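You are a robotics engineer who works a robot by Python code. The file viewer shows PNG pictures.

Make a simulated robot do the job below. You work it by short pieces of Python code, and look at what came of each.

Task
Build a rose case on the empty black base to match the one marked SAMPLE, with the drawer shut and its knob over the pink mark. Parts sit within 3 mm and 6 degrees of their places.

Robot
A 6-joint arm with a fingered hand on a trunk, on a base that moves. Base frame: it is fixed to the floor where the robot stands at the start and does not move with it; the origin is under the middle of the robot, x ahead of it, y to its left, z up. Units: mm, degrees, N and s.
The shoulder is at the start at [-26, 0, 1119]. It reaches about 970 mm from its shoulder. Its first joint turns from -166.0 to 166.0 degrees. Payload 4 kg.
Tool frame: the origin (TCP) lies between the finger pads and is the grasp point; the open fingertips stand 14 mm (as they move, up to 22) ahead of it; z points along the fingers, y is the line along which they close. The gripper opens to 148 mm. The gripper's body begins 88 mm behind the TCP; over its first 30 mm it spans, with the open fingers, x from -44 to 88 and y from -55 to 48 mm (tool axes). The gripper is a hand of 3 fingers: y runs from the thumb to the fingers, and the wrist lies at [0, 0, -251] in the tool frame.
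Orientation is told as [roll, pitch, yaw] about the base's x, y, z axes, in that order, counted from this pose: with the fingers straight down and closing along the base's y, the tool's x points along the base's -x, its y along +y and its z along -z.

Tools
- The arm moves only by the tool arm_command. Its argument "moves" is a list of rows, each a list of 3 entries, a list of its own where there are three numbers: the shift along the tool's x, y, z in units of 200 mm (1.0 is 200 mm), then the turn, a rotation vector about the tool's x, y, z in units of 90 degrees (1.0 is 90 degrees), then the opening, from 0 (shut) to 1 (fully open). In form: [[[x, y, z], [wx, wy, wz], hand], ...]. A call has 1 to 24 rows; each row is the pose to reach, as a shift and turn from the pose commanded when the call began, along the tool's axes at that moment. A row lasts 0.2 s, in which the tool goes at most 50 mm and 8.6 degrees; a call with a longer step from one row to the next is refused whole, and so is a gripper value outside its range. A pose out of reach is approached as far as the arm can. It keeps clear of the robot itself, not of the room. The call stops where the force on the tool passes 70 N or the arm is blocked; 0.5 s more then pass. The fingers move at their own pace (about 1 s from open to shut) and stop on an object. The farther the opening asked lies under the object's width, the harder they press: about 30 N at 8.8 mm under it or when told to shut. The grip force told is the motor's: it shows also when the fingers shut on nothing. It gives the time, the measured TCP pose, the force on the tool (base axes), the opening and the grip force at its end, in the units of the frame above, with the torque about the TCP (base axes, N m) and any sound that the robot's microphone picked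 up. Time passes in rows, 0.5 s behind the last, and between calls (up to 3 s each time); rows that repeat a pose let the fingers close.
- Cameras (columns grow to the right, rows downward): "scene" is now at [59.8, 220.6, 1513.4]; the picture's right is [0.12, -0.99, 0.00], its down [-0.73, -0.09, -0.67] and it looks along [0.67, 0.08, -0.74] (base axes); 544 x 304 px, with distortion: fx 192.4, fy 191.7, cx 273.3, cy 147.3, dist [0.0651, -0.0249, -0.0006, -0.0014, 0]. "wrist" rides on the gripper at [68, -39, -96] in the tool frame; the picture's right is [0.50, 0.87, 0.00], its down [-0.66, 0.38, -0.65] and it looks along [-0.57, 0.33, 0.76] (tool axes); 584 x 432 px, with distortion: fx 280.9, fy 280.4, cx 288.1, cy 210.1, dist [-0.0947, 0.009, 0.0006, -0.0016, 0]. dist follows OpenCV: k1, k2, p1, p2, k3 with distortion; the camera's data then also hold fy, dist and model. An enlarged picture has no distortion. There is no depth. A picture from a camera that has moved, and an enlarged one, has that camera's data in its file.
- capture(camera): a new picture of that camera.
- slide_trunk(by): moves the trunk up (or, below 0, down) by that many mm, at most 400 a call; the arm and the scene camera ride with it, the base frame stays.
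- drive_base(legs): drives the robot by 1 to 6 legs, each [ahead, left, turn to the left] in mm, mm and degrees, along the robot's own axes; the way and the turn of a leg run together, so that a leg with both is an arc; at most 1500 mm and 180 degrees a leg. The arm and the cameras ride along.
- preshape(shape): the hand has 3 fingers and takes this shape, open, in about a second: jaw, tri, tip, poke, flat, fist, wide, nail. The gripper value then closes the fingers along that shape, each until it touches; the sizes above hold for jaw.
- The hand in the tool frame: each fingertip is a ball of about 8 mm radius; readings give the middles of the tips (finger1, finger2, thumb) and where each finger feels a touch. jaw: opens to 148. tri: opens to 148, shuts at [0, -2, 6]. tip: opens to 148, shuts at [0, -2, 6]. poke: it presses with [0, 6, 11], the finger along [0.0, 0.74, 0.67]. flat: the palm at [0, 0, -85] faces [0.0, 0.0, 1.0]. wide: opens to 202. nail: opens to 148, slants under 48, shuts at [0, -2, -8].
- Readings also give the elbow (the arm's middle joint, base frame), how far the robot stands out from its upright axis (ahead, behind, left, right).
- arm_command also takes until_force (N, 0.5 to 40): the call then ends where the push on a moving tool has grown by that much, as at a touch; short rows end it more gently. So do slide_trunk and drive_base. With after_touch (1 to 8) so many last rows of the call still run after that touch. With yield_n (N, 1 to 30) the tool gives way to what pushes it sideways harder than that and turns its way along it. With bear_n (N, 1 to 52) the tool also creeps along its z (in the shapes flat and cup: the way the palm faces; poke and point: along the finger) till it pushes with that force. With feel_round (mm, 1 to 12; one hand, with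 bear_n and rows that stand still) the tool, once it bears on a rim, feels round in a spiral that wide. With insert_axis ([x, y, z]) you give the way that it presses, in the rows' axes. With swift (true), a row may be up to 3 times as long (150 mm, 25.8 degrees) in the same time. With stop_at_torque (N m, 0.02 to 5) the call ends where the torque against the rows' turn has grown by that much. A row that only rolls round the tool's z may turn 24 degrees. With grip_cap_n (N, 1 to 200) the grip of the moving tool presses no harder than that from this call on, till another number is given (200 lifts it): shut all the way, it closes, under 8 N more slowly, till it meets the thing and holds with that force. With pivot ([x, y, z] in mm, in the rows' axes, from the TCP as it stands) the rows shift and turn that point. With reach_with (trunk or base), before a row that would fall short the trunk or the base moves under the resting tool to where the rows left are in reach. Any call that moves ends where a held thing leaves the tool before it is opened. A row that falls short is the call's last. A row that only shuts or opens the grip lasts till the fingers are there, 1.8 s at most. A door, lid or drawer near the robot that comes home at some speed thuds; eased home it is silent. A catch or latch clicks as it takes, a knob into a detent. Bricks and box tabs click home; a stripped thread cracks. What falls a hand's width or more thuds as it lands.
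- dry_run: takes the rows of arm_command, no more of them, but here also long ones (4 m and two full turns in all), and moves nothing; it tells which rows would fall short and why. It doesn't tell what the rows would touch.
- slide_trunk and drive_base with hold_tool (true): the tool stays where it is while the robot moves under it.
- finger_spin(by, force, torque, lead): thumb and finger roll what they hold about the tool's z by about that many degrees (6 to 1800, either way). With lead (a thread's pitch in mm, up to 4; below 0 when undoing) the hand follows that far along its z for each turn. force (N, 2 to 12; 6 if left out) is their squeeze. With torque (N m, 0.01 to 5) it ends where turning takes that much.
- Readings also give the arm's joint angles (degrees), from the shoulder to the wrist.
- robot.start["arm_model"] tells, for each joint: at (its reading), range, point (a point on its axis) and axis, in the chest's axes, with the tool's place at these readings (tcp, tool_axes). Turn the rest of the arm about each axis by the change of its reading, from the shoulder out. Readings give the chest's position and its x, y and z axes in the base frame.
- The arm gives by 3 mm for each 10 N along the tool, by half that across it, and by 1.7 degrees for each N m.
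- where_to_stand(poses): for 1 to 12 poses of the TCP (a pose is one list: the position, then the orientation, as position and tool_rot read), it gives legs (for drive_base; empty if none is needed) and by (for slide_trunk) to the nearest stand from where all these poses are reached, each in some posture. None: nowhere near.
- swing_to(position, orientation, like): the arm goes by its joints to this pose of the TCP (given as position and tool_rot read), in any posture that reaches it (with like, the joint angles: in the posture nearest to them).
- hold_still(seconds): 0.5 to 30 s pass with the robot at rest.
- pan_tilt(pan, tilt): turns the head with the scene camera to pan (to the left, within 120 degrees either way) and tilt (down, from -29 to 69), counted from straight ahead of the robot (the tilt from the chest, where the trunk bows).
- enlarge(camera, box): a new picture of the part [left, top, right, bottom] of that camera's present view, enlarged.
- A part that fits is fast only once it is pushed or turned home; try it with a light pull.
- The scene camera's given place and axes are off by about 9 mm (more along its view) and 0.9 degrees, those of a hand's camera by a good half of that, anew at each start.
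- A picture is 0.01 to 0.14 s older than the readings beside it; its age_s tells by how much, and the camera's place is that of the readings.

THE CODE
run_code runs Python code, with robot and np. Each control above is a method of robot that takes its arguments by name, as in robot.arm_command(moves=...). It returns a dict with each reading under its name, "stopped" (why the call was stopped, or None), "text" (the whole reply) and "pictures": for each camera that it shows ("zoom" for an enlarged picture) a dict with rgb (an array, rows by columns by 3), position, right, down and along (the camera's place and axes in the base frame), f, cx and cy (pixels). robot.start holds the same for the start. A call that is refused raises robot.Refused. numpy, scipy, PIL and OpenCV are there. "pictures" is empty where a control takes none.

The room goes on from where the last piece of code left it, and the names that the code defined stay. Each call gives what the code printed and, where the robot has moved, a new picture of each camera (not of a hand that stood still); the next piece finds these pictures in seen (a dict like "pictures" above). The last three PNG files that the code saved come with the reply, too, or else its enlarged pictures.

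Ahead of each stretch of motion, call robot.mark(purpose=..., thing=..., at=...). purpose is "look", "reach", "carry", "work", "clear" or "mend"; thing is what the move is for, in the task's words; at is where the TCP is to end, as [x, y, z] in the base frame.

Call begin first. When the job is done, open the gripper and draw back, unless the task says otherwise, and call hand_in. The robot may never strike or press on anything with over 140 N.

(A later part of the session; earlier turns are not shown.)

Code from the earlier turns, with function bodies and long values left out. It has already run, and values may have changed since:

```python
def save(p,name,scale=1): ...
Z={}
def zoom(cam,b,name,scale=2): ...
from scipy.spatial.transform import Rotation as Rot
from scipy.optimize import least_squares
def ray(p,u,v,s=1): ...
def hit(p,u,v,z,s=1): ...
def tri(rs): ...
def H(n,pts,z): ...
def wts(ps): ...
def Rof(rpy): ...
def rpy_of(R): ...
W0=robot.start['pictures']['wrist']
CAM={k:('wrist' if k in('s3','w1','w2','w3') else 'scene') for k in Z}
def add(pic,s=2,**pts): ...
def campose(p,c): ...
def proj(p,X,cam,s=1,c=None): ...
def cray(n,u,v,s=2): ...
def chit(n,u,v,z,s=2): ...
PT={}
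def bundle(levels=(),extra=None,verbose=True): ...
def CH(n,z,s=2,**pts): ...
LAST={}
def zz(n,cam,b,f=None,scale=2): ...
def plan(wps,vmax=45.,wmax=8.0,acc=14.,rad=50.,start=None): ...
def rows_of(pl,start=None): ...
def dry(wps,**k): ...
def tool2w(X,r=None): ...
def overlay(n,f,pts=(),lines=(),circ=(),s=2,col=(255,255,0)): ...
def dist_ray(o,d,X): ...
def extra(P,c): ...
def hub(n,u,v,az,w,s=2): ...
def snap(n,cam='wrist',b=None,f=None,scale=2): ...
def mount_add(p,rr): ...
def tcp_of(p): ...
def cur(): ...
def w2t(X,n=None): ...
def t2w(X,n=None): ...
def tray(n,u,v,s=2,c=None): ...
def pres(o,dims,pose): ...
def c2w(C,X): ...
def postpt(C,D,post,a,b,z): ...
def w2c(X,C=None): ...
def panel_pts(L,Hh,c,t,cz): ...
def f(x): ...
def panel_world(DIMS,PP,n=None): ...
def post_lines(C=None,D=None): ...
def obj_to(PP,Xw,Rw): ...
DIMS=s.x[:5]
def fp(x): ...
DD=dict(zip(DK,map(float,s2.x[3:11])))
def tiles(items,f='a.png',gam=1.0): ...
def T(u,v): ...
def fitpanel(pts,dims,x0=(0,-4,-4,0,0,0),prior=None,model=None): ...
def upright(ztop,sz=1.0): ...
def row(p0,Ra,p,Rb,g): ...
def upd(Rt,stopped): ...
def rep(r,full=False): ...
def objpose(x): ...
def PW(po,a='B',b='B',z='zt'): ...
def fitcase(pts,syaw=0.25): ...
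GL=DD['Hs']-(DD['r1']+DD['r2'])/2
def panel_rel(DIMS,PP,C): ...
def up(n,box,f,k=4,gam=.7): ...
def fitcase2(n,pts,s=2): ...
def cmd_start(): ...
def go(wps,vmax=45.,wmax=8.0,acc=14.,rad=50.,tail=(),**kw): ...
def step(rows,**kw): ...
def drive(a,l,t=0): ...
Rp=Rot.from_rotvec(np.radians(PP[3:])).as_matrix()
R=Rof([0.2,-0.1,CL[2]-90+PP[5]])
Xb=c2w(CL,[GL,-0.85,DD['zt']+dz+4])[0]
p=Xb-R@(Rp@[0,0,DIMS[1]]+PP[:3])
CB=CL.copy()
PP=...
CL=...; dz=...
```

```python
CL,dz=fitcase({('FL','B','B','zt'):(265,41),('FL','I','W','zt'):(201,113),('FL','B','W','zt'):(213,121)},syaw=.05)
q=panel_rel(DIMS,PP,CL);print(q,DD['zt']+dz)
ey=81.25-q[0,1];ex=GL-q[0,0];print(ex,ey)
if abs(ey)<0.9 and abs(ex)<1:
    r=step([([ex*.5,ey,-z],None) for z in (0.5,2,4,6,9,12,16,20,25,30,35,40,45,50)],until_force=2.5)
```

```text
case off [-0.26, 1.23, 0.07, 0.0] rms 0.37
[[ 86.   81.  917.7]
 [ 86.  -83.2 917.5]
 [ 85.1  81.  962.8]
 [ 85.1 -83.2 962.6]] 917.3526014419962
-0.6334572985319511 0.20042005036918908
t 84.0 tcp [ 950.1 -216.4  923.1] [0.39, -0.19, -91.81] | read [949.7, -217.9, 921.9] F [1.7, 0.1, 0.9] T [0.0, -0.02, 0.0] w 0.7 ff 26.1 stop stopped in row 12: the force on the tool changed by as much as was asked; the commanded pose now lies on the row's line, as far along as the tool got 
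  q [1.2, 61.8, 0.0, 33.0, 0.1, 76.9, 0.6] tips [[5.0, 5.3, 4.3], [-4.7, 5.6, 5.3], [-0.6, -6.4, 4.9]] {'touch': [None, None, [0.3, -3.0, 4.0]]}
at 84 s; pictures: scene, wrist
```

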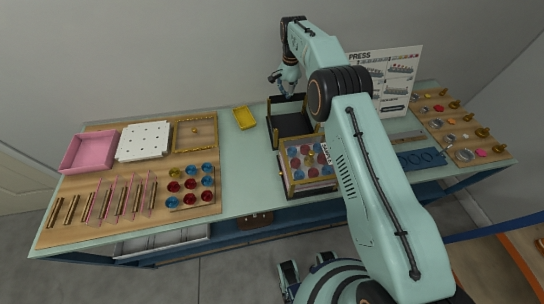

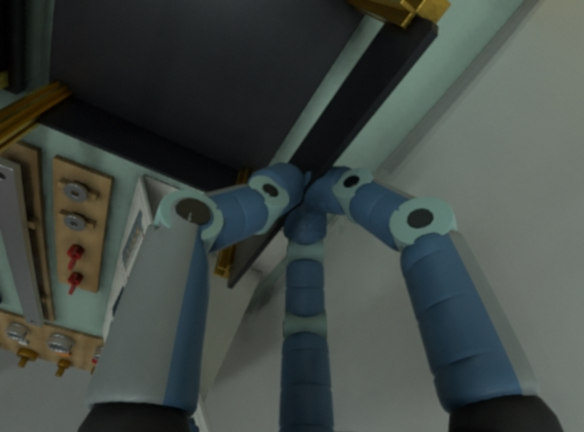

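```python
r=step([([0.8,0,-z],None) for z in np.linspace(2,90,19)],until_force=5)
tiles([('t1','wrist',t2w([76,-4,10])[0],70),('t2','wrist',t2w([-78,-4,0])[0],49)],gam=.7)
```

```text
t 88.6 tcp [ 949.  -216.8  837.3] [0.22, -0.31, -91.83] | read [949.5, -215.9, 837.6] F [1.9, -0.5, 0.7] T [-0.02, 0.02, 0.06] w 0.7 ff 26.5 stop stopped in row 19: the force on the tool changed by as much as was asked; the commanded pose now lies on the row's line, as far along as the tool got 
  q [1.2, 68.4, 0.0, 33.7, 0.0, 69.7, 0.6] tips [[5.0, 5.3, 4.3], [-4.7, 5.6, 5.3], [-0.6, -6.4, 4.9]] {'touch': [None, None, [0.6, -2.9, 4.8]]}
at 89 s; pictures: scene, wrist, a.png
```

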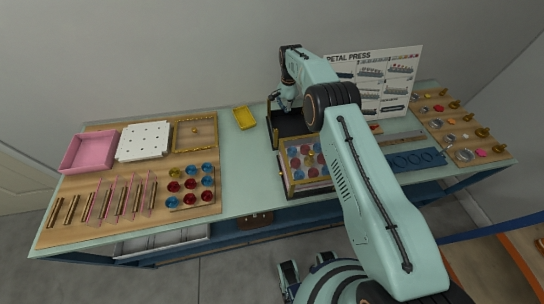

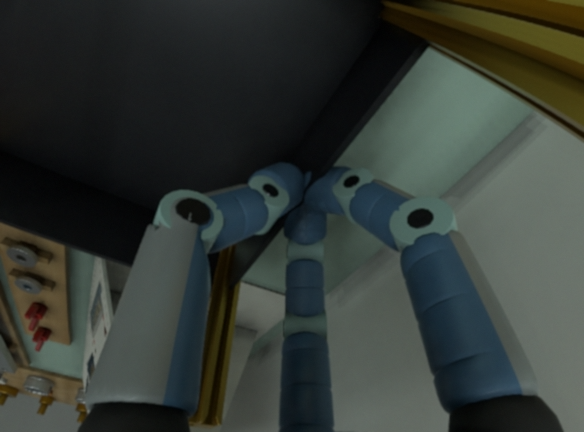

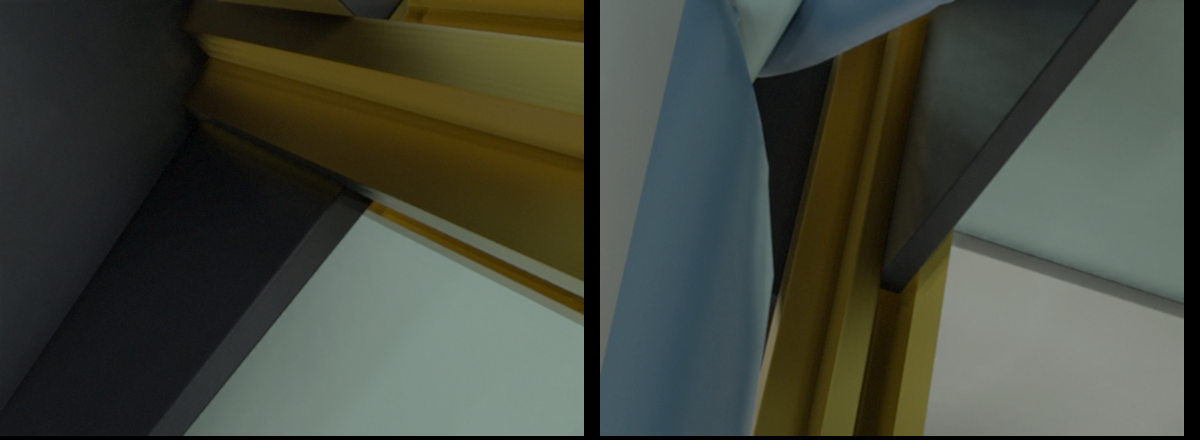

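```python
p=cur()[0]
robot.mark(purpose='clear',thing='dark wall panel 3',at=[885,-130,990])
r=step([([0,0,0],26)])
r=go([(p+[-1,0,125],None,None),([885,-130,990],[0,0,-91],90)],rad=30)
Z['W0']=W0;CAM['W0']='wrist'
snap('w29','wrist',None,'a.png')
for w in (9,11): print('open 148: distal',hub('W0',97,118,-90,w,1),hub('W0',512,122,30,w,1),'knuckle',hub('W0',82,195,-90,w,1),hub('W0',541,200,30,w,1))
for w in (9,11): print('open 43: distal',hub('w10',140,234,-90,w),hub('w10',1000,173,30,w),'knuckle',hub('w8',168,773,-90,w),hub('W1',486,202,30,w,1))
CH('s6',800,postF1=(355,121),postF2=(366,148),postN1=(560,543),postN2=(579,584),dr1=(379,150),dr2=(565,530),dr3=(470,345))
CH('s6',858,pl1=(428,52),pl2=(636,457))
```

```text
t 89.9 tcp [ 948.4 -216.7  837.3] [0.15, -0.3, -91.83] | read [948.7, -215.5, 835.8] F [-0.4, 0.9, -0.2] T [0.02, 0.02, 0.01] w 28.4 ff 0.1 stop None 
  q [1.2, 68.3, 0.0, 33.8, 0.1, 69.7, 0.6] tips [[19.7, 11.0, 5.6], [-19.5, 11.2, 5.7], [0.4, -21.3, 5.7]] {'mean force': [0.94, -0.39, 0.53]}
t 92.0 tcp [ 886.2 -129.   990.4] [-0.34, -0.09, -90.86] | read [886.2, -128.9, 989.7] F [-0.2, 0.3, 0.3] T [-0.03, 0.01, 0.0] w 88.1 ff 0.0 stop None 
  q [-6.6, 43.3, 0.0, 58.8, -1.0, 70.2, 7.7] tips [[45.1, 26.2, 5.9], [-44.9, 26.1, 6.4], [-0.6, -52.6, 5.7]] {}
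  err [1.2 1.  0.4]
open 148: distal (np.float64(82.0), np.float64(-22.6)) (np.float64(81.0), np.float64(-21.1)) knuckle (np.float64(69.8), np.float64(-53.6)) (np.float64(69.3), np.float64(-54.0))
open 148: distal (np.float64(80.8), np.float64(-25.3)) (np.float64(79.6), np.float64(-23.6)) knuckle (np.float64(69.1), np.float64(-55.2)) (np.float64(68.3), np.float64(-55.5))
open 43: distal (np.float64(41.2), np.float64(-20.3)) (np.float64(46.8), np.float64(-15.3)) knuckle (np.float64(60.4), np.float64(-48.6)) (np.float64(58.3), np.float64(-48.4))
open 43: distal (np.float64(41.4), np.float64(-23.1)) (np.float64(46.4), np.float64(-18.0)) knuckle (np.float64(59.9), np.float64(-50.5)) (np.float64(57.6), np.float64(-50.0))
s6 postF1 [ 728.1 -133.1  800. ]
s6 postF2 [ 716.5 -132.2  800. ]
s6 postN1 [ 563.1 -130.7  800. ]
s6 postN2 [ 549.  -130.2  800. ]
s6 dr1 [ 714.8 -136.3  800. ]
s6 dr2 [ 566.9 -134.3  800. ]
s6 dr3 [ 635.4 -133.8  800. ]
s6 pl1 [ 715.2 -133.8  858. ]
s6 pl2 [ 563.9 -131.2  858. ]
at 92 s; pictures: scene, wrist, a.png
```

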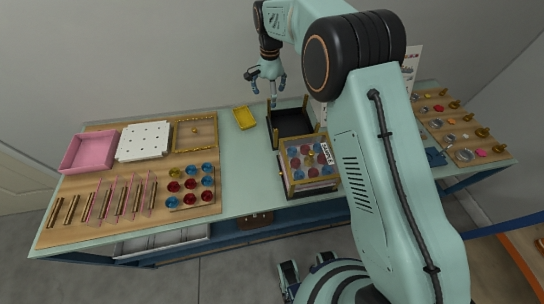

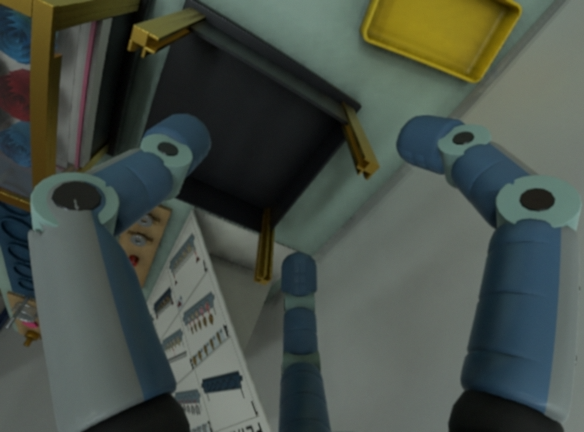

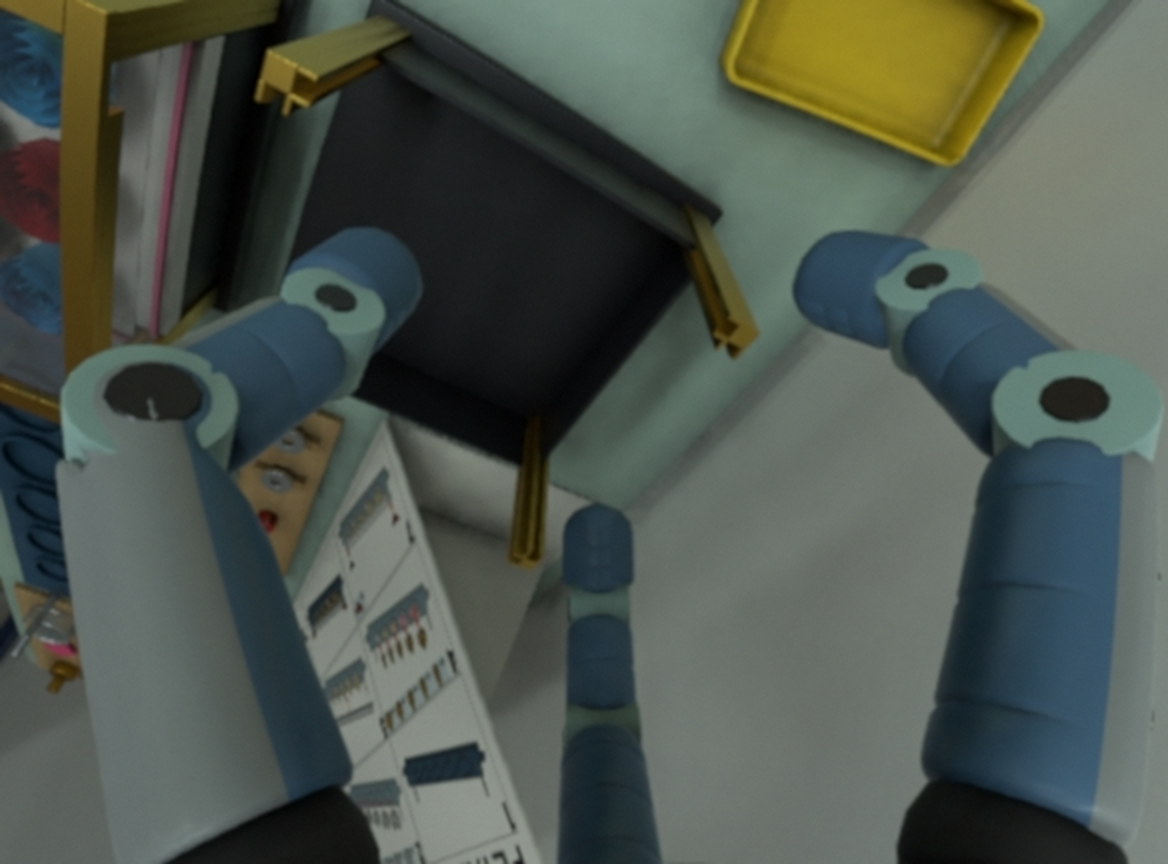

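```python
robot.mark(purpose='reach',thing='drawer',at=[889,579,818])
r=drive(5,520)
if not r['stopped']:
    r=go([([888,520,950],None,None),([888,579,905],[0,0,-91],112)],rad=30)
snap('w30','wrist',None,'a.png');
```

```text
t 96.8 tcp [890.4 390.9 991.2] [-0.3, -0.03, -90.65] | read [889.7, 390.6, 991.2] F [0.0, -0.1, 0.6] T [0.0, 0.02, 0.02] w 88.6 ff 0.1 stop None 
  q [-6.5, 43.3, 0.0, 58.8, -0.9, 70.3, 7.6] tips [[45.7, 25.9, 6.7], [-44.9, 26.1, 6.4], [-0.6, -52.6, 5.7]] {}
[269.5, 312.6, 0.2] [212.7, 317.2, 1122.6] [0.9904, 0.0023, -0.1382]
t 98.6 tcp [886.4 580.4 907.4] [-0.37, -0.03, -90.76] | read [887.0, 580.8, 907.2] F [0.6, 0.1, 0.4] T [0.01, 0.0, -0.03] w 108.5 ff 0.0 stop None 
  q [-22.5, 59.3, 0.0, 42.0, -3.1, 71.7, 24.1] tips [[54.6, 32.0, 6.5], [-55.4, 32.1, 5.4], [0.0, -63.8, 6.3]] {}
  err [-1.6  1.4  2.4]
at 99 s; pictures: scene, wrist, a.png
```

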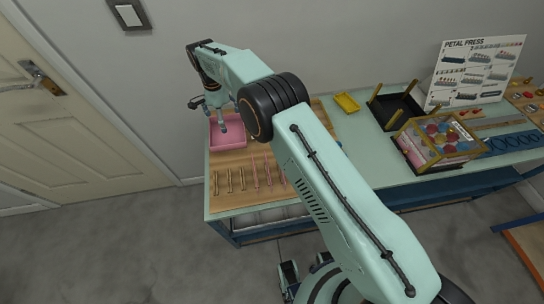

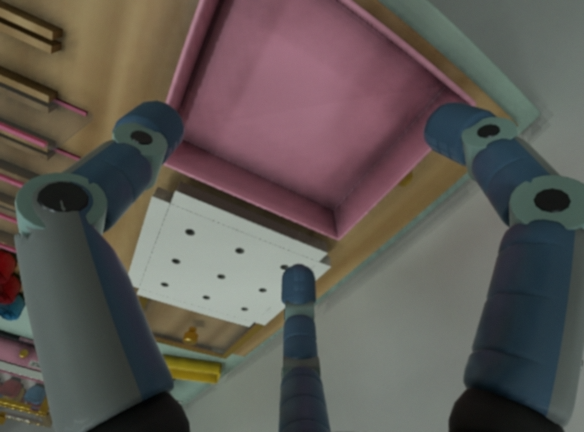

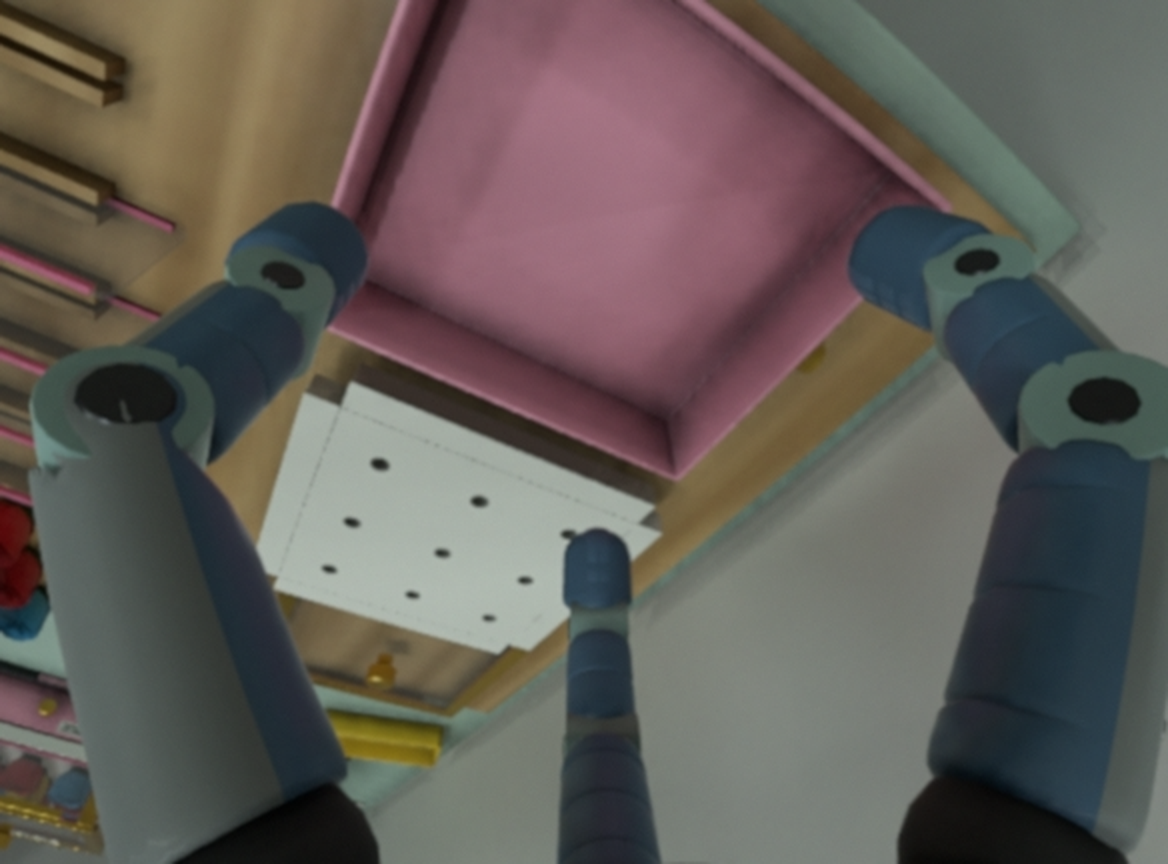

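```python
CH('w30',839.5,l1=(700,0),l2=(950,208),n1=(400,0),n2=(333,205),r1=(330,330),fr=(678,480),f2=(860,303))
CH('w30',799,inFR=(669,418),inR=(372,282),inFL=(885,182))
CH('w30',834,hNL=(380,464),hML=(479.5,501),hMM=(442.5,553),hFR=(489,618),hNR=(329.5,569),LN=(352,381),LF=(655,505),FL=(661,534),NL=(305,393))
print(PT['hNL'],PT['hMM'],PT['hFR'],PT['pLN'],PT['pLF'])
tiles([('t1','wrist',[175,200],49),('t2','wrist',[325,245],49),('t3','wrist',[40,360],49),('t4','wrist',[440,140],60)],gam=.7)
```

```text
w30 l1 [870.7 656.5 839.5]
w30 l2 [972.  654.2 839.5]
w30 n1 [803.9 619.2 839.5]
w30 n2 [803.4 556.9 839.5]
w30 r1 [814.  510.1 839.5]
w30 fr [970.4 508.3 839.5]
w30 f2 [972.5 614.1 839.5]
w30 inFR [969.8 509.9 799. ]
w30 inR [817.8 510.1 799. ]
w30 inFL [972.5 648.2 799. ]
w30 hNL [850.8 444.3 834. ]
w30 hML [900.6 443.6 834. ]
w30 hMM [899.9 393.4 834. ]
w30 hFR [949.  342.5 834. ]
w30 hNR [849.4 344.1 834. ]
w30 LN [827.  485.7 834. ]
w30 LF [975.5 483.7 834. ]
w30 FL [991.4 466.3 834. ]
w30 NL [811.1 469.6 834. ]
[851.  439.8 834.1] [900.8 389.4 834.1] [949.9 338.6 834.1] [826.5 481.  833.7] [976.5 478.8 834.3]
at 99 s; pictures: a.png
```

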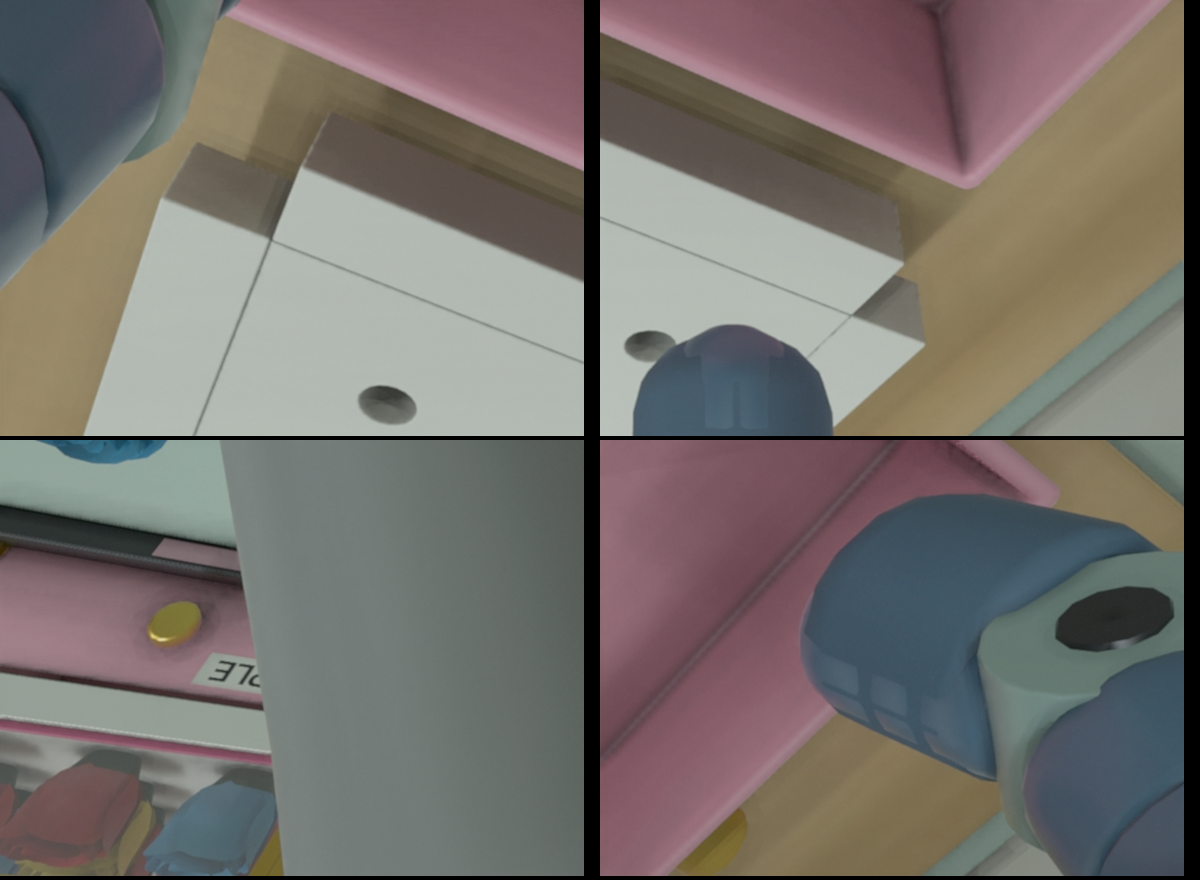

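```python
a=chit(*T(302,165),834);o,d=cray(*T(329,113));print('plate thickness',a,tri([(o,d),(a,np.array([0,0,-1.]))]))
r=go([([886.3,582.3,860],[0,0,-90.9],116),([886.3,582.3,819],None,120)],vmax=20,acc=8,rad=8)
r=step([([0,0,0],126),([0,0,0],131),([0,0,0],131)]);print(r['text'])
```

```text
plate thickness [826.9 485.4 834. ] (array([826.9, 485.4, 821.5]), [0.0, 0.0])
t 100.3 tcp [885.8 581.4 819. ] [-0.25, -0.03, -90.75] | read [886.4, 581.2, 817.4] F [-0.3, 0.1, 0.3] T [0.02, -0.03, 0.02] w 119.2 ff 0.0 stop None 
  q [-22.2, 66.9, 0.0, 41.4, -3.1, 64.6, 24.2] tips [[58.8, 34.3, 5.7], [-58.5, 34.6, 6.0], [0.2, -68.1, 6.4]] {'touch': [[71.2, 37.0, -12.3], None, None]}
  err [-0.5 -0.9 -0. ]
t 101.8 tcp [887.2 582.  819.8] [0.01, 0.0, -90.65] | read [886.5, 582.2, 818.5] F [1.3, -1.1, 1.6] T [0.02, -0.18, 0.01] w 129.2 ff 0.1 stop None 
  q [-22.2, 66.5, 0.0, 42.2, -3.3, 64.0, 24.3] tips [[62.1, 36.3, 7.4], [-61.8, 35.7, 7.0], [0.6, -72.2, 6.4]] {'mean force': [0.63, -0.17, 1.27], 'touch': [[72.7, 38.3, -10.6], [-70.5, 36.6, -10.5], [0.2, -79.7, -10.5]]}
t: 101.8
position: [886.5, 582.2, 818.5]
tool_rot: [-0.1, 0.1, -90.7]
wrist_force: [1.3, -1.1, 1.6]
mean force: [0.63, -0.17, 1.27]
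torque: [0.02, -0.18, 0.01]
grip_width: 129.2
finger_force: 0.1
shape: jaw
fingertips: [[62.1, 36.3, 7.4], [-61.8, 35.7, 7.0], [0.6, -72.2, 6.4]]
touch: [[72.7, 38.3, -10.6], [-70.5, 36.6, -10.5], [0.2, -79.7, -10.5]]
joint angles: [-22.2, 66.5, 0.0, 42.2, -3.3, 64.0, 24.3]
elbow: [587.8, 454.1, 1187.9]
joints allow a turn about the tool's z of: [140.0, -190.0]
trunk travel left (down, up): [-269.0, 48.0]
robot x, y, heading: [269.5, 312.3, 0.2]
stands out: [673.0, 282.0, 359.0, 260.0]
chest position: [212.2, 316.2, 1122.4]
chest axes: [[0.9904, 0.0024, -0.1381], [-0.0024, 1.0, 0.0001], [0.1381, 0.0002, 0.9904]]
head pan, tilt: [-12.0, 55.9]
stops so far: 2
at 102 s; pictures: scene, wrist
```

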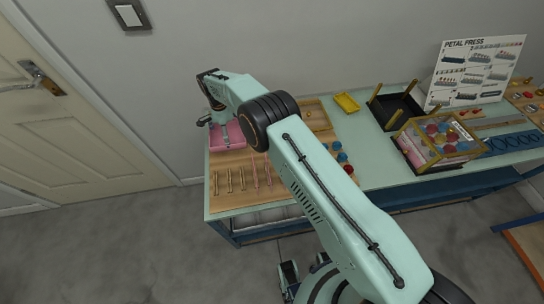

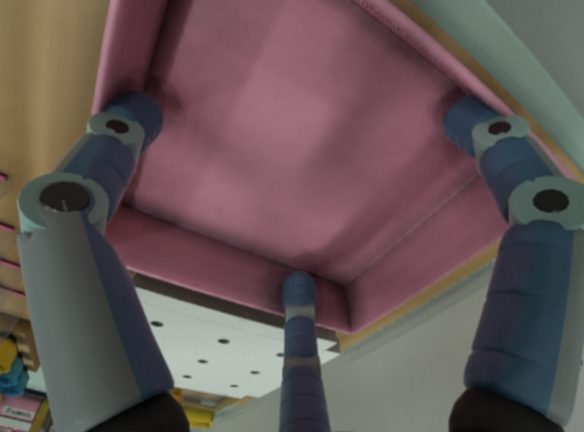

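```python
robot.mark(purpose='carry',thing='drawer',at=[860,-213,823])
r=step([([0,0,0],137),([0,0,0],137),([0,0,4],137),([0,0,12],137),([0,0,24],137),([0,0,38],137),([0,0,48],137),([0,0,52],137)])
tiles([('t1','wrist',[325,300],70),('t2','scene',[885,582,850],40)],gam=.8)
```

```text
t 104.3 tcp [886.7 581.4 871. ] [-0.26, 0.01, -90.74] | read [886.1, 582.4, 869.8] F [0.2, -0.8, -1.2] T [0.0, -0.05, -0.02] w 135.4 ff 0.1 stop None 
  q [-22.4, 62.0, 0.0, 42.7, -3.1, 68.3, 24.2] tips [[63.3, 37.5, 7.7], [-61.9, 36.3, 7.4], [0.2, -76.9, 5.8]] {'touch': [[72.0, 37.6, 6.9], [-70.6, 36.4, 4.8], [-0.5, -84.1, 5.7]]}
at 104 s; pictures: scene, wrist, a.png
```

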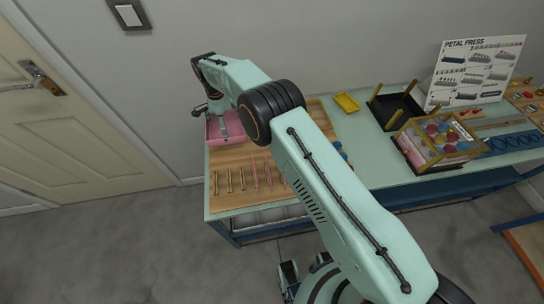

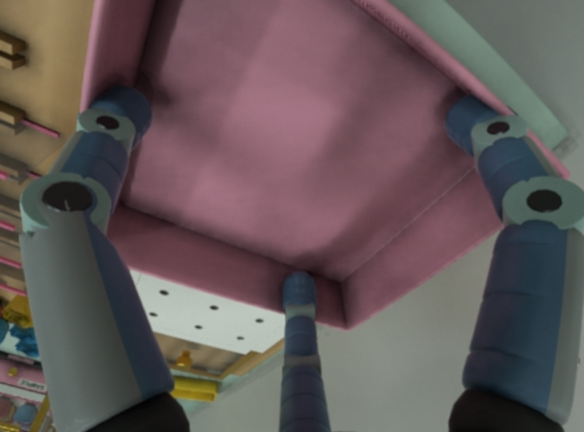

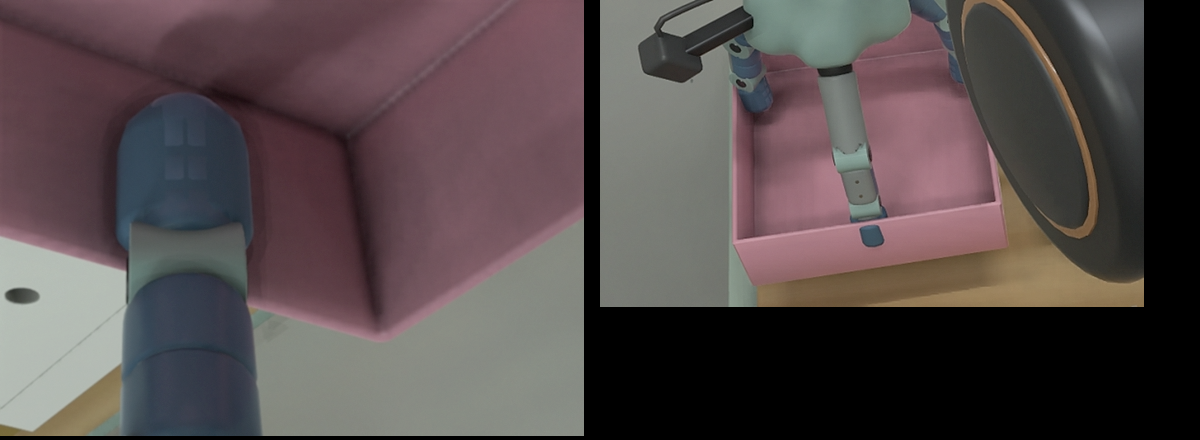

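```python
wp=[([878,540,935],[0,0,-105],None),([860,280,965],[0,0,-185],None),([858,10,965],[0,0,-265],None),([858,8,965],[0,0,-272],None)]
wp=[([878,540,935],[0,0,-105],None),([860,280,965],[0,0,-188],None),([858,10,965],[0,0,-272],None)]
r=go(wp,wmax=7.5,rad=40)
if not r['stopped']: r=drive(-3,-222)
snap('w31','wrist',None,'a.png');snap('s16','scene',[285,60,385,160],'b.png');
```

```text
t 110.9 tcp [858.    8.6 962.2] [0.23, -0.2, 88.01] | read [858.2, 8.7, 961.1] F [-0.1, -0.4, -1.2] T [0.0, 0.04, 0.01] w 133.9 ff 0.0 stop None 
  q [27.4, 53.9, 0.0, 44.5, 3.8, 74.8, 153.9] tips [[63.0, 35.7, 7.5], [-61.3, 34.7, 6.9], [0.4, -78.9, 5.1]] {'touch': [[72.2, 36.0, 4.7], [-71.4, 35.6, 3.4], [1.3, -85.9, 4.1]]}
  err [-0.  -1.4 -2.8]
t 118.4 tcp [ 857.7 -205.8  961.5] [0.22, -0.13, 88.31] | read [858.4, -208.0, 959.9] F [0.9, 0.0, -1.6] T [0.03, 0.03, 0.0] w 134.7 ff 0.0 stop None 
  q [27.4, 53.9, 0.0, 44.5, 3.8, 74.7, 153.9] tips [[63.0, 35.7, 7.5], [-63.0, 36.6, 7.2], [0.4, -77.2, 5.6]] {'touch': [[72.6, 35.9, 5.1], [-71.3, 35.8, 7.1], None]}
[263.9, 98.7, 0.5] [210.1, 97.0, 1123.4] [0.9904, 0.0056, -0.1383]
at 118 s; pictures: scene, wrist, a.png, b.png
```

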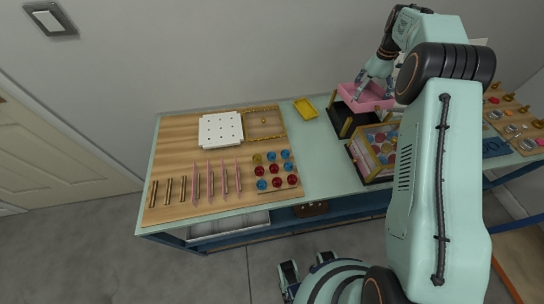

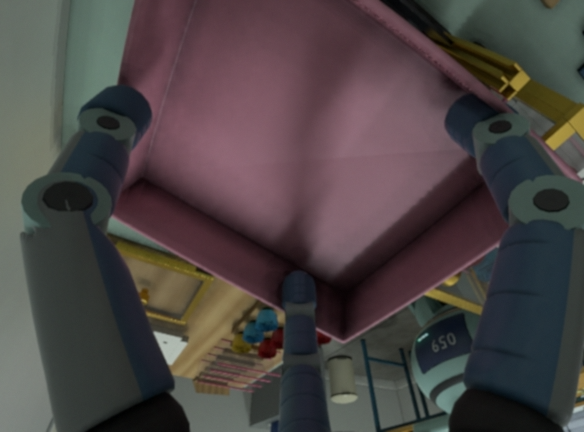

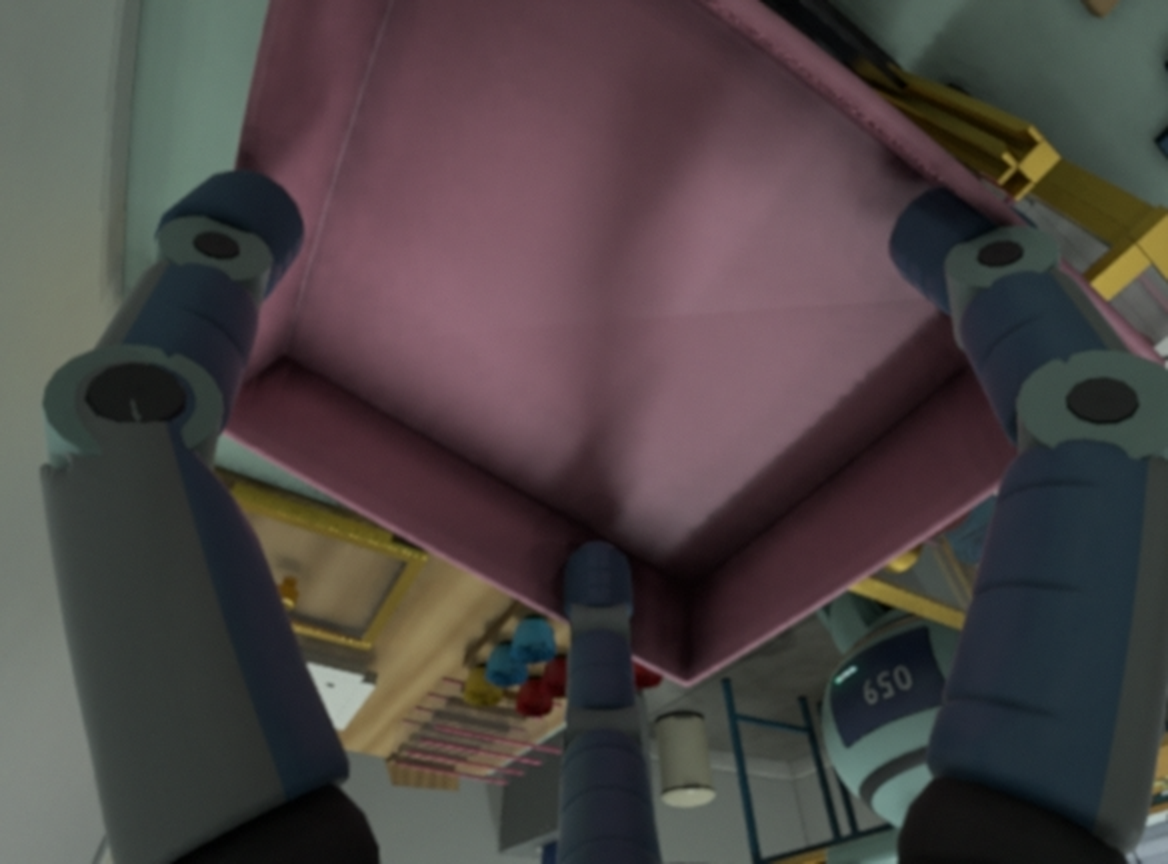

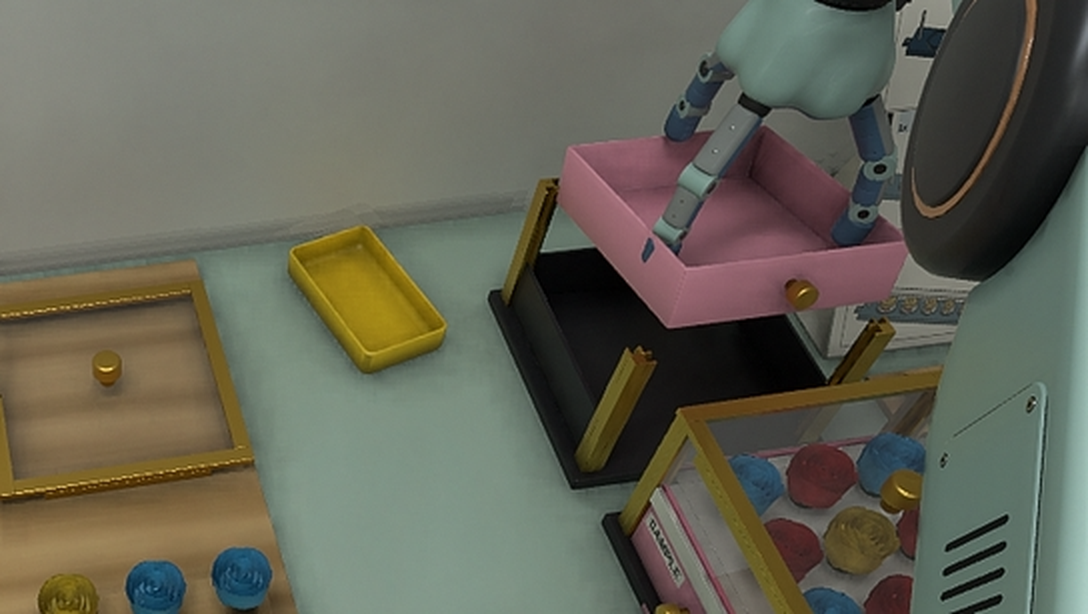

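```python
def linedist(n,A,B,u,v):
    a,b=proj(Z[n],np.array([A,B]),CAM[n],2) if Z[n].get('dist') is None else (None,None)
    o,d=cray(n,u,v);nn=np.cross(B-A,A-o);nn/=np.linalg.norm(nn);return (d@nn)*Z[n]['f']*2
DL,DW,DH,WT=169.,147.,42.,2.3
def dpt(x,q): return x[:3]+Rot.from_euler('xyz',x[3:6],degrees=True).as_matrix()@np.array(q,float)
def fitdrawer(pts,lines,x0,free=False):
    def g(x):
        r=[]
        for n,q,uv,sg in pts: r+=list((proj(Z[n],dpt(x,q)+(x[6:9] if CAM[n]=='scene' else 0),CAM[n],2)[0]-uv)/sg)
        for n,q1,q2,uv,sg in lines: r.append(linedist(n,dpt(x,q1),dpt(x,q2),*uv)/sg)
        return np.r_[r,x[6:9]/2.5]
    s=least_squares(g,np.r_[x0,0,0,0],loss='soft_l1');print(np.round(s.x,1),'rms',np.sqrt(np.mean(s.fun**2)));return s.x
a,b=DL/2,DW/2
NLt,NRt,FLt,FRt=(-a,b,0),(-a,-b,0),(a,b,0),(a,-b,0)
pts=[('s16',NLt,(686,268),2),('s16',NRt,(908,238),2),('s16',FLt,(570,147),2),('s16',FRt,(762,124),3),('s16',(-a,b,-DH),(669,327),2),('s16',(-a,-b,-DH),(885,300),3),('s16',(a,b,-DH),(558,200),3),
('w31',NLt,(689,686),1.5),('w31',(-a+WT,b-WT,-DH+WT),(693,583),3),('w31',(a-WT,b-WT,-DH+WT),(289,359),3)]
lines=[('w31',NLt,FLt,(220,432),1.5),('w31',NLt,NRt,(1000,492),1.5),('w31',NRt,FRt,(760,0),1.5),('w31',NRt,FRt,(1160,355),1.5),('w31',FLt,FRt,(270,0),1.5),('w31',FLt,FRt,(237,165),1.5)]
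xd=fitdrawer(pts,lines,[858,-206,980,0,10,-2])
print('corners bottom',[dpt(xd,(sx*a,sy*b,-DH)) for sx in(-1,1) for sy in (-1,1)])
Rd=Rot.from_euler('xyz',xd[3:6],degrees=True).as_matrix()
print('tips in drawer frame',(t2w(LAST['fingertips'])-xd[:3])@Rd)
CB=fitcase2('s16',{('FL','0','0','zt'):(540,181),('NL','0','0','zt'):(635,365),('NR','0','0','zt'):(895,333)})
tiles([('t1','wrist',PW('NR'),49),('t2','scene',[940,-206,965],25)],gam=.8)
```

```text
[ 865.3 -209.6  971.2    0.2   13.    -1.4   -0.6   -1.3   -2.5] rms 0.9409210143073335
corners bottom [array([ 771.7, -280.7,  949. ]), array([ 775.4, -133.7,  949.4]), array([ 936.3, -284.8,  911.1]), array([ 940.1, -137.9,  911.5])]
tips in drawer frame [[-38.7 -59.3 -26.3]
 [-39.2  66.7 -26.2]
 [ 71.3   2.9   0.4]]
[ 859.2 -216.    -2.1] 0.03755873374377742
at 118 s; pictures: a.png
```

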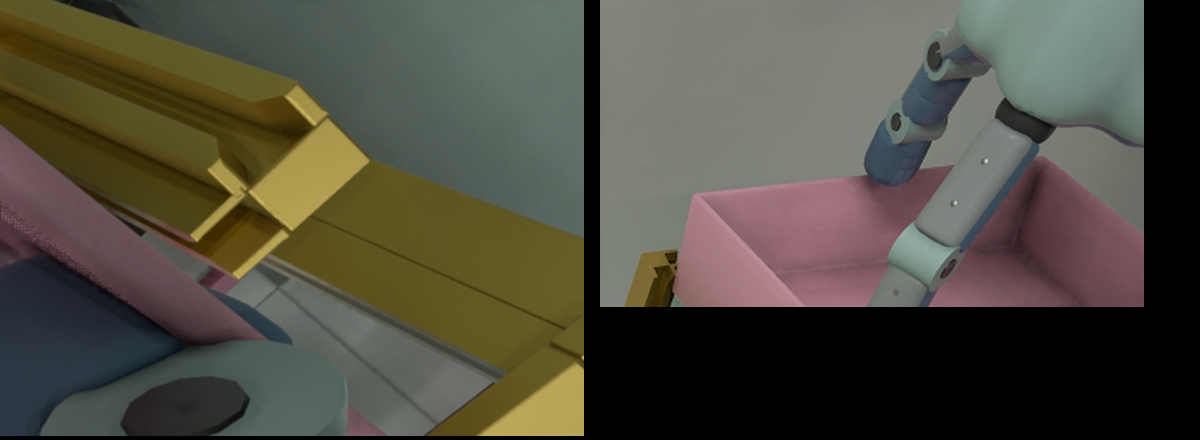

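```python
robot.mark(purpose='mend',thing='drawer, sagging in the grip',at=[853,-213,965])
p0,Rt=cur();Xd=xd[:3].copy()
DP=Rt.T@(Xd-p0);DR=Rt.T@Rd   # drawer in tool
CLw=CB+[0.6,1.3,0]
def drawer_to(cx,ztop,pitch=0,C=None):
    C=CLw if C is None else C
    Rw=Rot.from_euler('xyz',[0,pitch,C[2]],degrees=True).as_matrix();R=Rw@DR.T;return c2w(C,[cx,0,ztop])[0]-R@DP,R
p,R=drawer_to(-6,966);print(p,rpy_of(R))
r=go([(p0+[-5,-4,9],None,None),(p,R,None)],vmax=10,wmax=3,acc=5,rad=5)
snap('w32','wrist',None,'a.png');snap('s17','scene',[315,70,405,150],'b.png');
```

```text
[ 848.6 -210.7  954.9] [-12.7  -0.   87.7]
t 120.2 tcp [ 848.9 -211.5  952.4] [-12.76, 0.06, 87.51] | read [849.3, -211.7, 952.9] F [-0.5, 0.1, -1.4] T [0.02, 0.0, 0.02] w 135.2 ff 0.0 stop None 
  q [30.2, 43.2, 0.0, 68.8, 12.5, 50.2, 146.1] tips [[63.0, 35.7, 7.5], [-63.5, 36.6, 7.9], [0.4, -77.2, 5.6]] {'touch': [[71.5, 36.3, 4.4], [-70.7, 36.3, 7.2], None]}
  err [ 0.3 -0.8 -2.5]
at 120 s; pictures: scene, wrist, a.png, b.png
```

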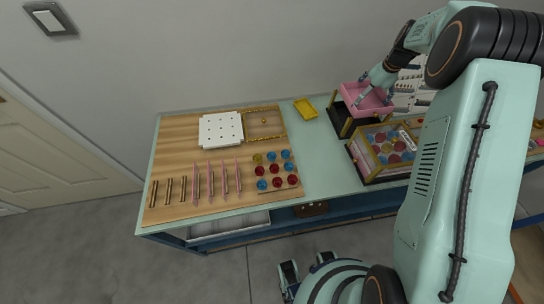

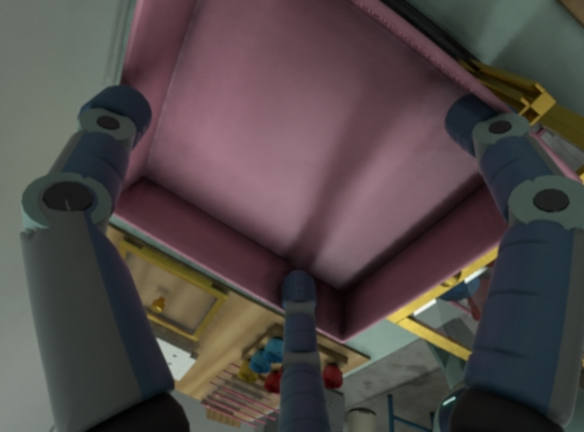

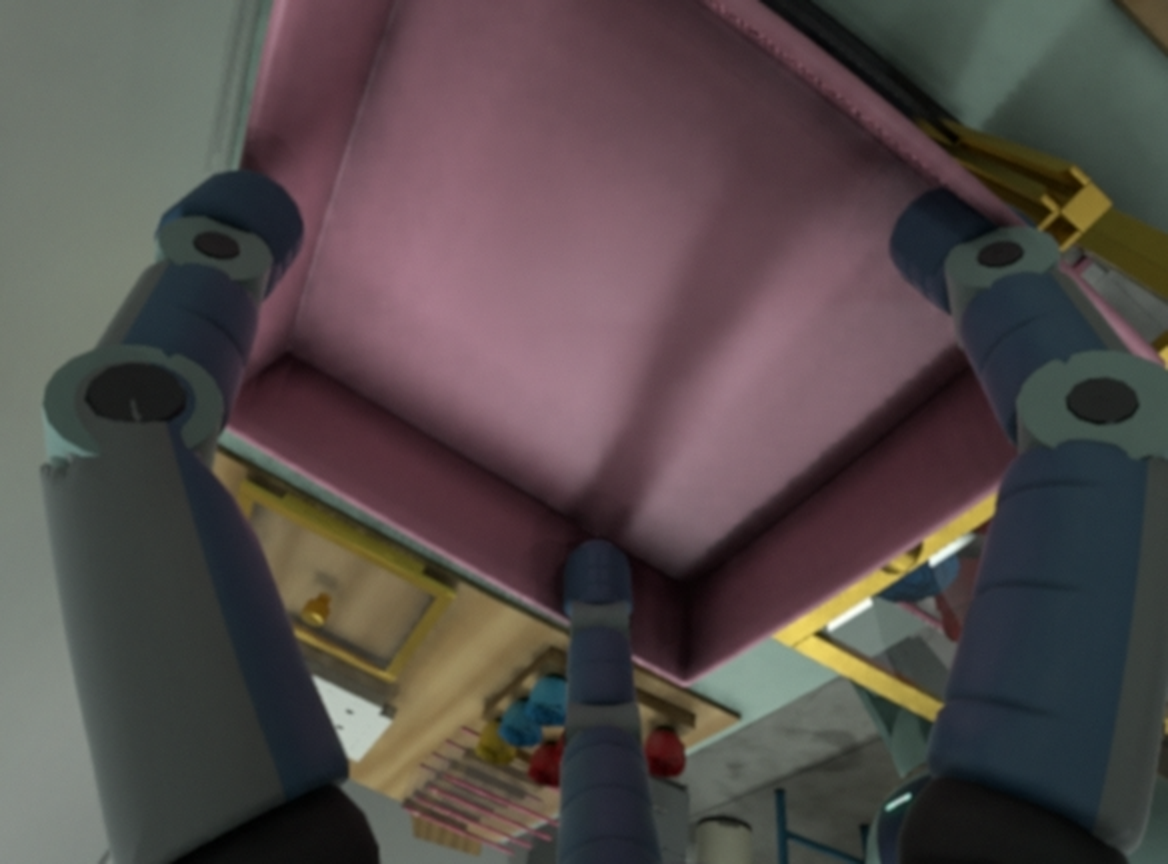

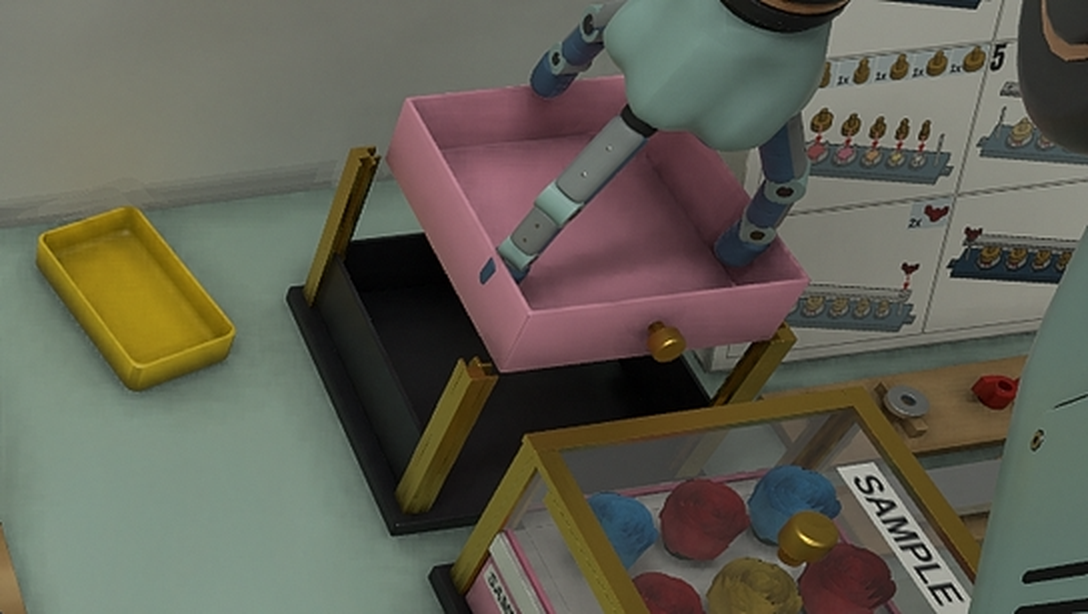

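```python
pts=[('s17',NLt,(530,312),1.5),('s17',NRt,(809,280),1.5),('s17',FLt,(406,99),1.5),('s17',(-a,b,-DH),(503,373),2),('s17',(a,b,-DH),(388,165),3),
('w32',NLt,(687,686),1.5),('w32',(-a+WT,b-WT,-DH+WT),(686,580),3),('w32',(a-WT,b-WT,-DH+WT),(293,354),3)]
lines=[('w32',NLt,FLt,(222,428),1.5),('w32',NLt,NRt,(997,494),1.5),('w32',NRt,FRt,(763,0),1.5),('w32',NRt,FRt,(1160,356),1.5),('w32',FLt,FRt,(274,0),1.5),('w32',FLt,FRt,(240,165),1.5)]
xd=fitdrawer(pts,lines,[853,-214,966,0,0,-2])
Cs=fitcase2('s17',{('FL','0','0','zt'):(352,149),('NL','0','0','zt'):(470,380),('NR','0','0','zt'):(797,338)})
print('scene: drawer in case',w2c(np.array([dpt(xd,(sx*a,sy*b,-DH))+xd[6:9] for sx in(-1,1) for sy in (-1,1)]),Cs))
tiles([('t1','wrist',PW('NR'),49)],gam=.8)
```

```text
[ 855.  -215.5  962.7   -0.3    1.    -2.4   -0.3    0.3   -2.2] rms 1.2408539631987923
[ 860.1 -216.3   -2. ] 0.45178311623450373
scene: drawer in case [[-91.2 -72.2 920.3]
 [-90.2  74.8 919.6]
 [ 77.8 -73.3 917.4]
 [ 78.8  73.7 916.7]]
at 120 s; pictures: a.png
```

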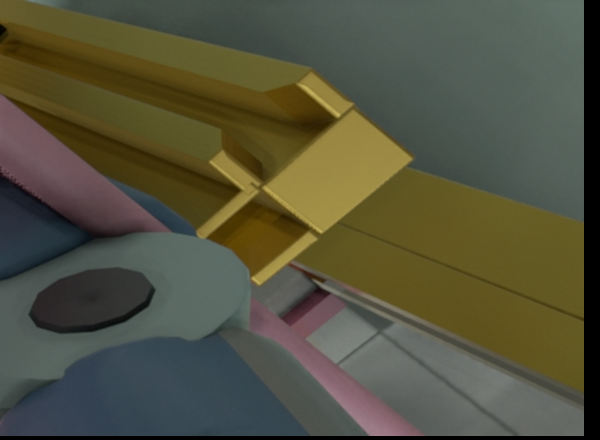

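```python
CL,dz=fitcase({('NR','0','0','zt'):(413,158),('NR','B','B','zt'):(262,186),('NR','W','0','zt'):(311,68),('NR','0','W','zt'):(257,284)},syaw=.1)
q=w2c(np.array([dpt(xd,(sx*a,sy*b,-DH)) for sx in(-1,1) for sy in (-1,1)]),CL);print(q)
ey=-0.5*(q[:2,1].mean()+0.7);print(ey)
robot.mark(purpose='carry',thing='drawer',at=[851,-212,832])
w=[0,-0.8,0.3]
rows=[([0.3,ey,-1],None,w)]+[([2*min(1,z/40),ey,-z],None,w) for z in np.linspace(5,126,23)]
if abs(ey)<2: r=step(rows,until_force=3)
snap('w33','wrist',None,'a.png');snap('s18','scene',[315,80,395,150],'b.png');
```

```text
case off [4.94, -2.5, 0.86, -0.0] rms 1.03
[[-94.8 -70.5 922.5]
 [-94.1  76.4 921.8]
 [ 74.1 -71.5 919.6]
 [ 74.9  75.5 918.9]]
-1.8256614103065183
t 121.5 tcp [ 848.6 -213.9  946.4] [-13.24, -0.43, 88.01] | read [848.7, -213.8, 945.5] F [0.8, -0.5, -1.7] T [0.02, 0.01, -0.02] w 135.0 ff 0.1 stop stopped in row 4: the force on the tool changed by as much as was asked; the commanded pose now lies on the row's line, as far along as the tool got 
  q [30.5, 43.8, 0.0, 69.0, 13.9, 49.5, 144.4] tips [[63.0, 37.5, 7.0], [-63.0, 35.5, 7.9], [0.4, -77.2, 5.6]] {'touch': [[72.1, 36.2, 6.1], [-70.5, 34.4, 6.9], None]}
at 122 s; pictures: scene, wrist, a.png, b.png
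```

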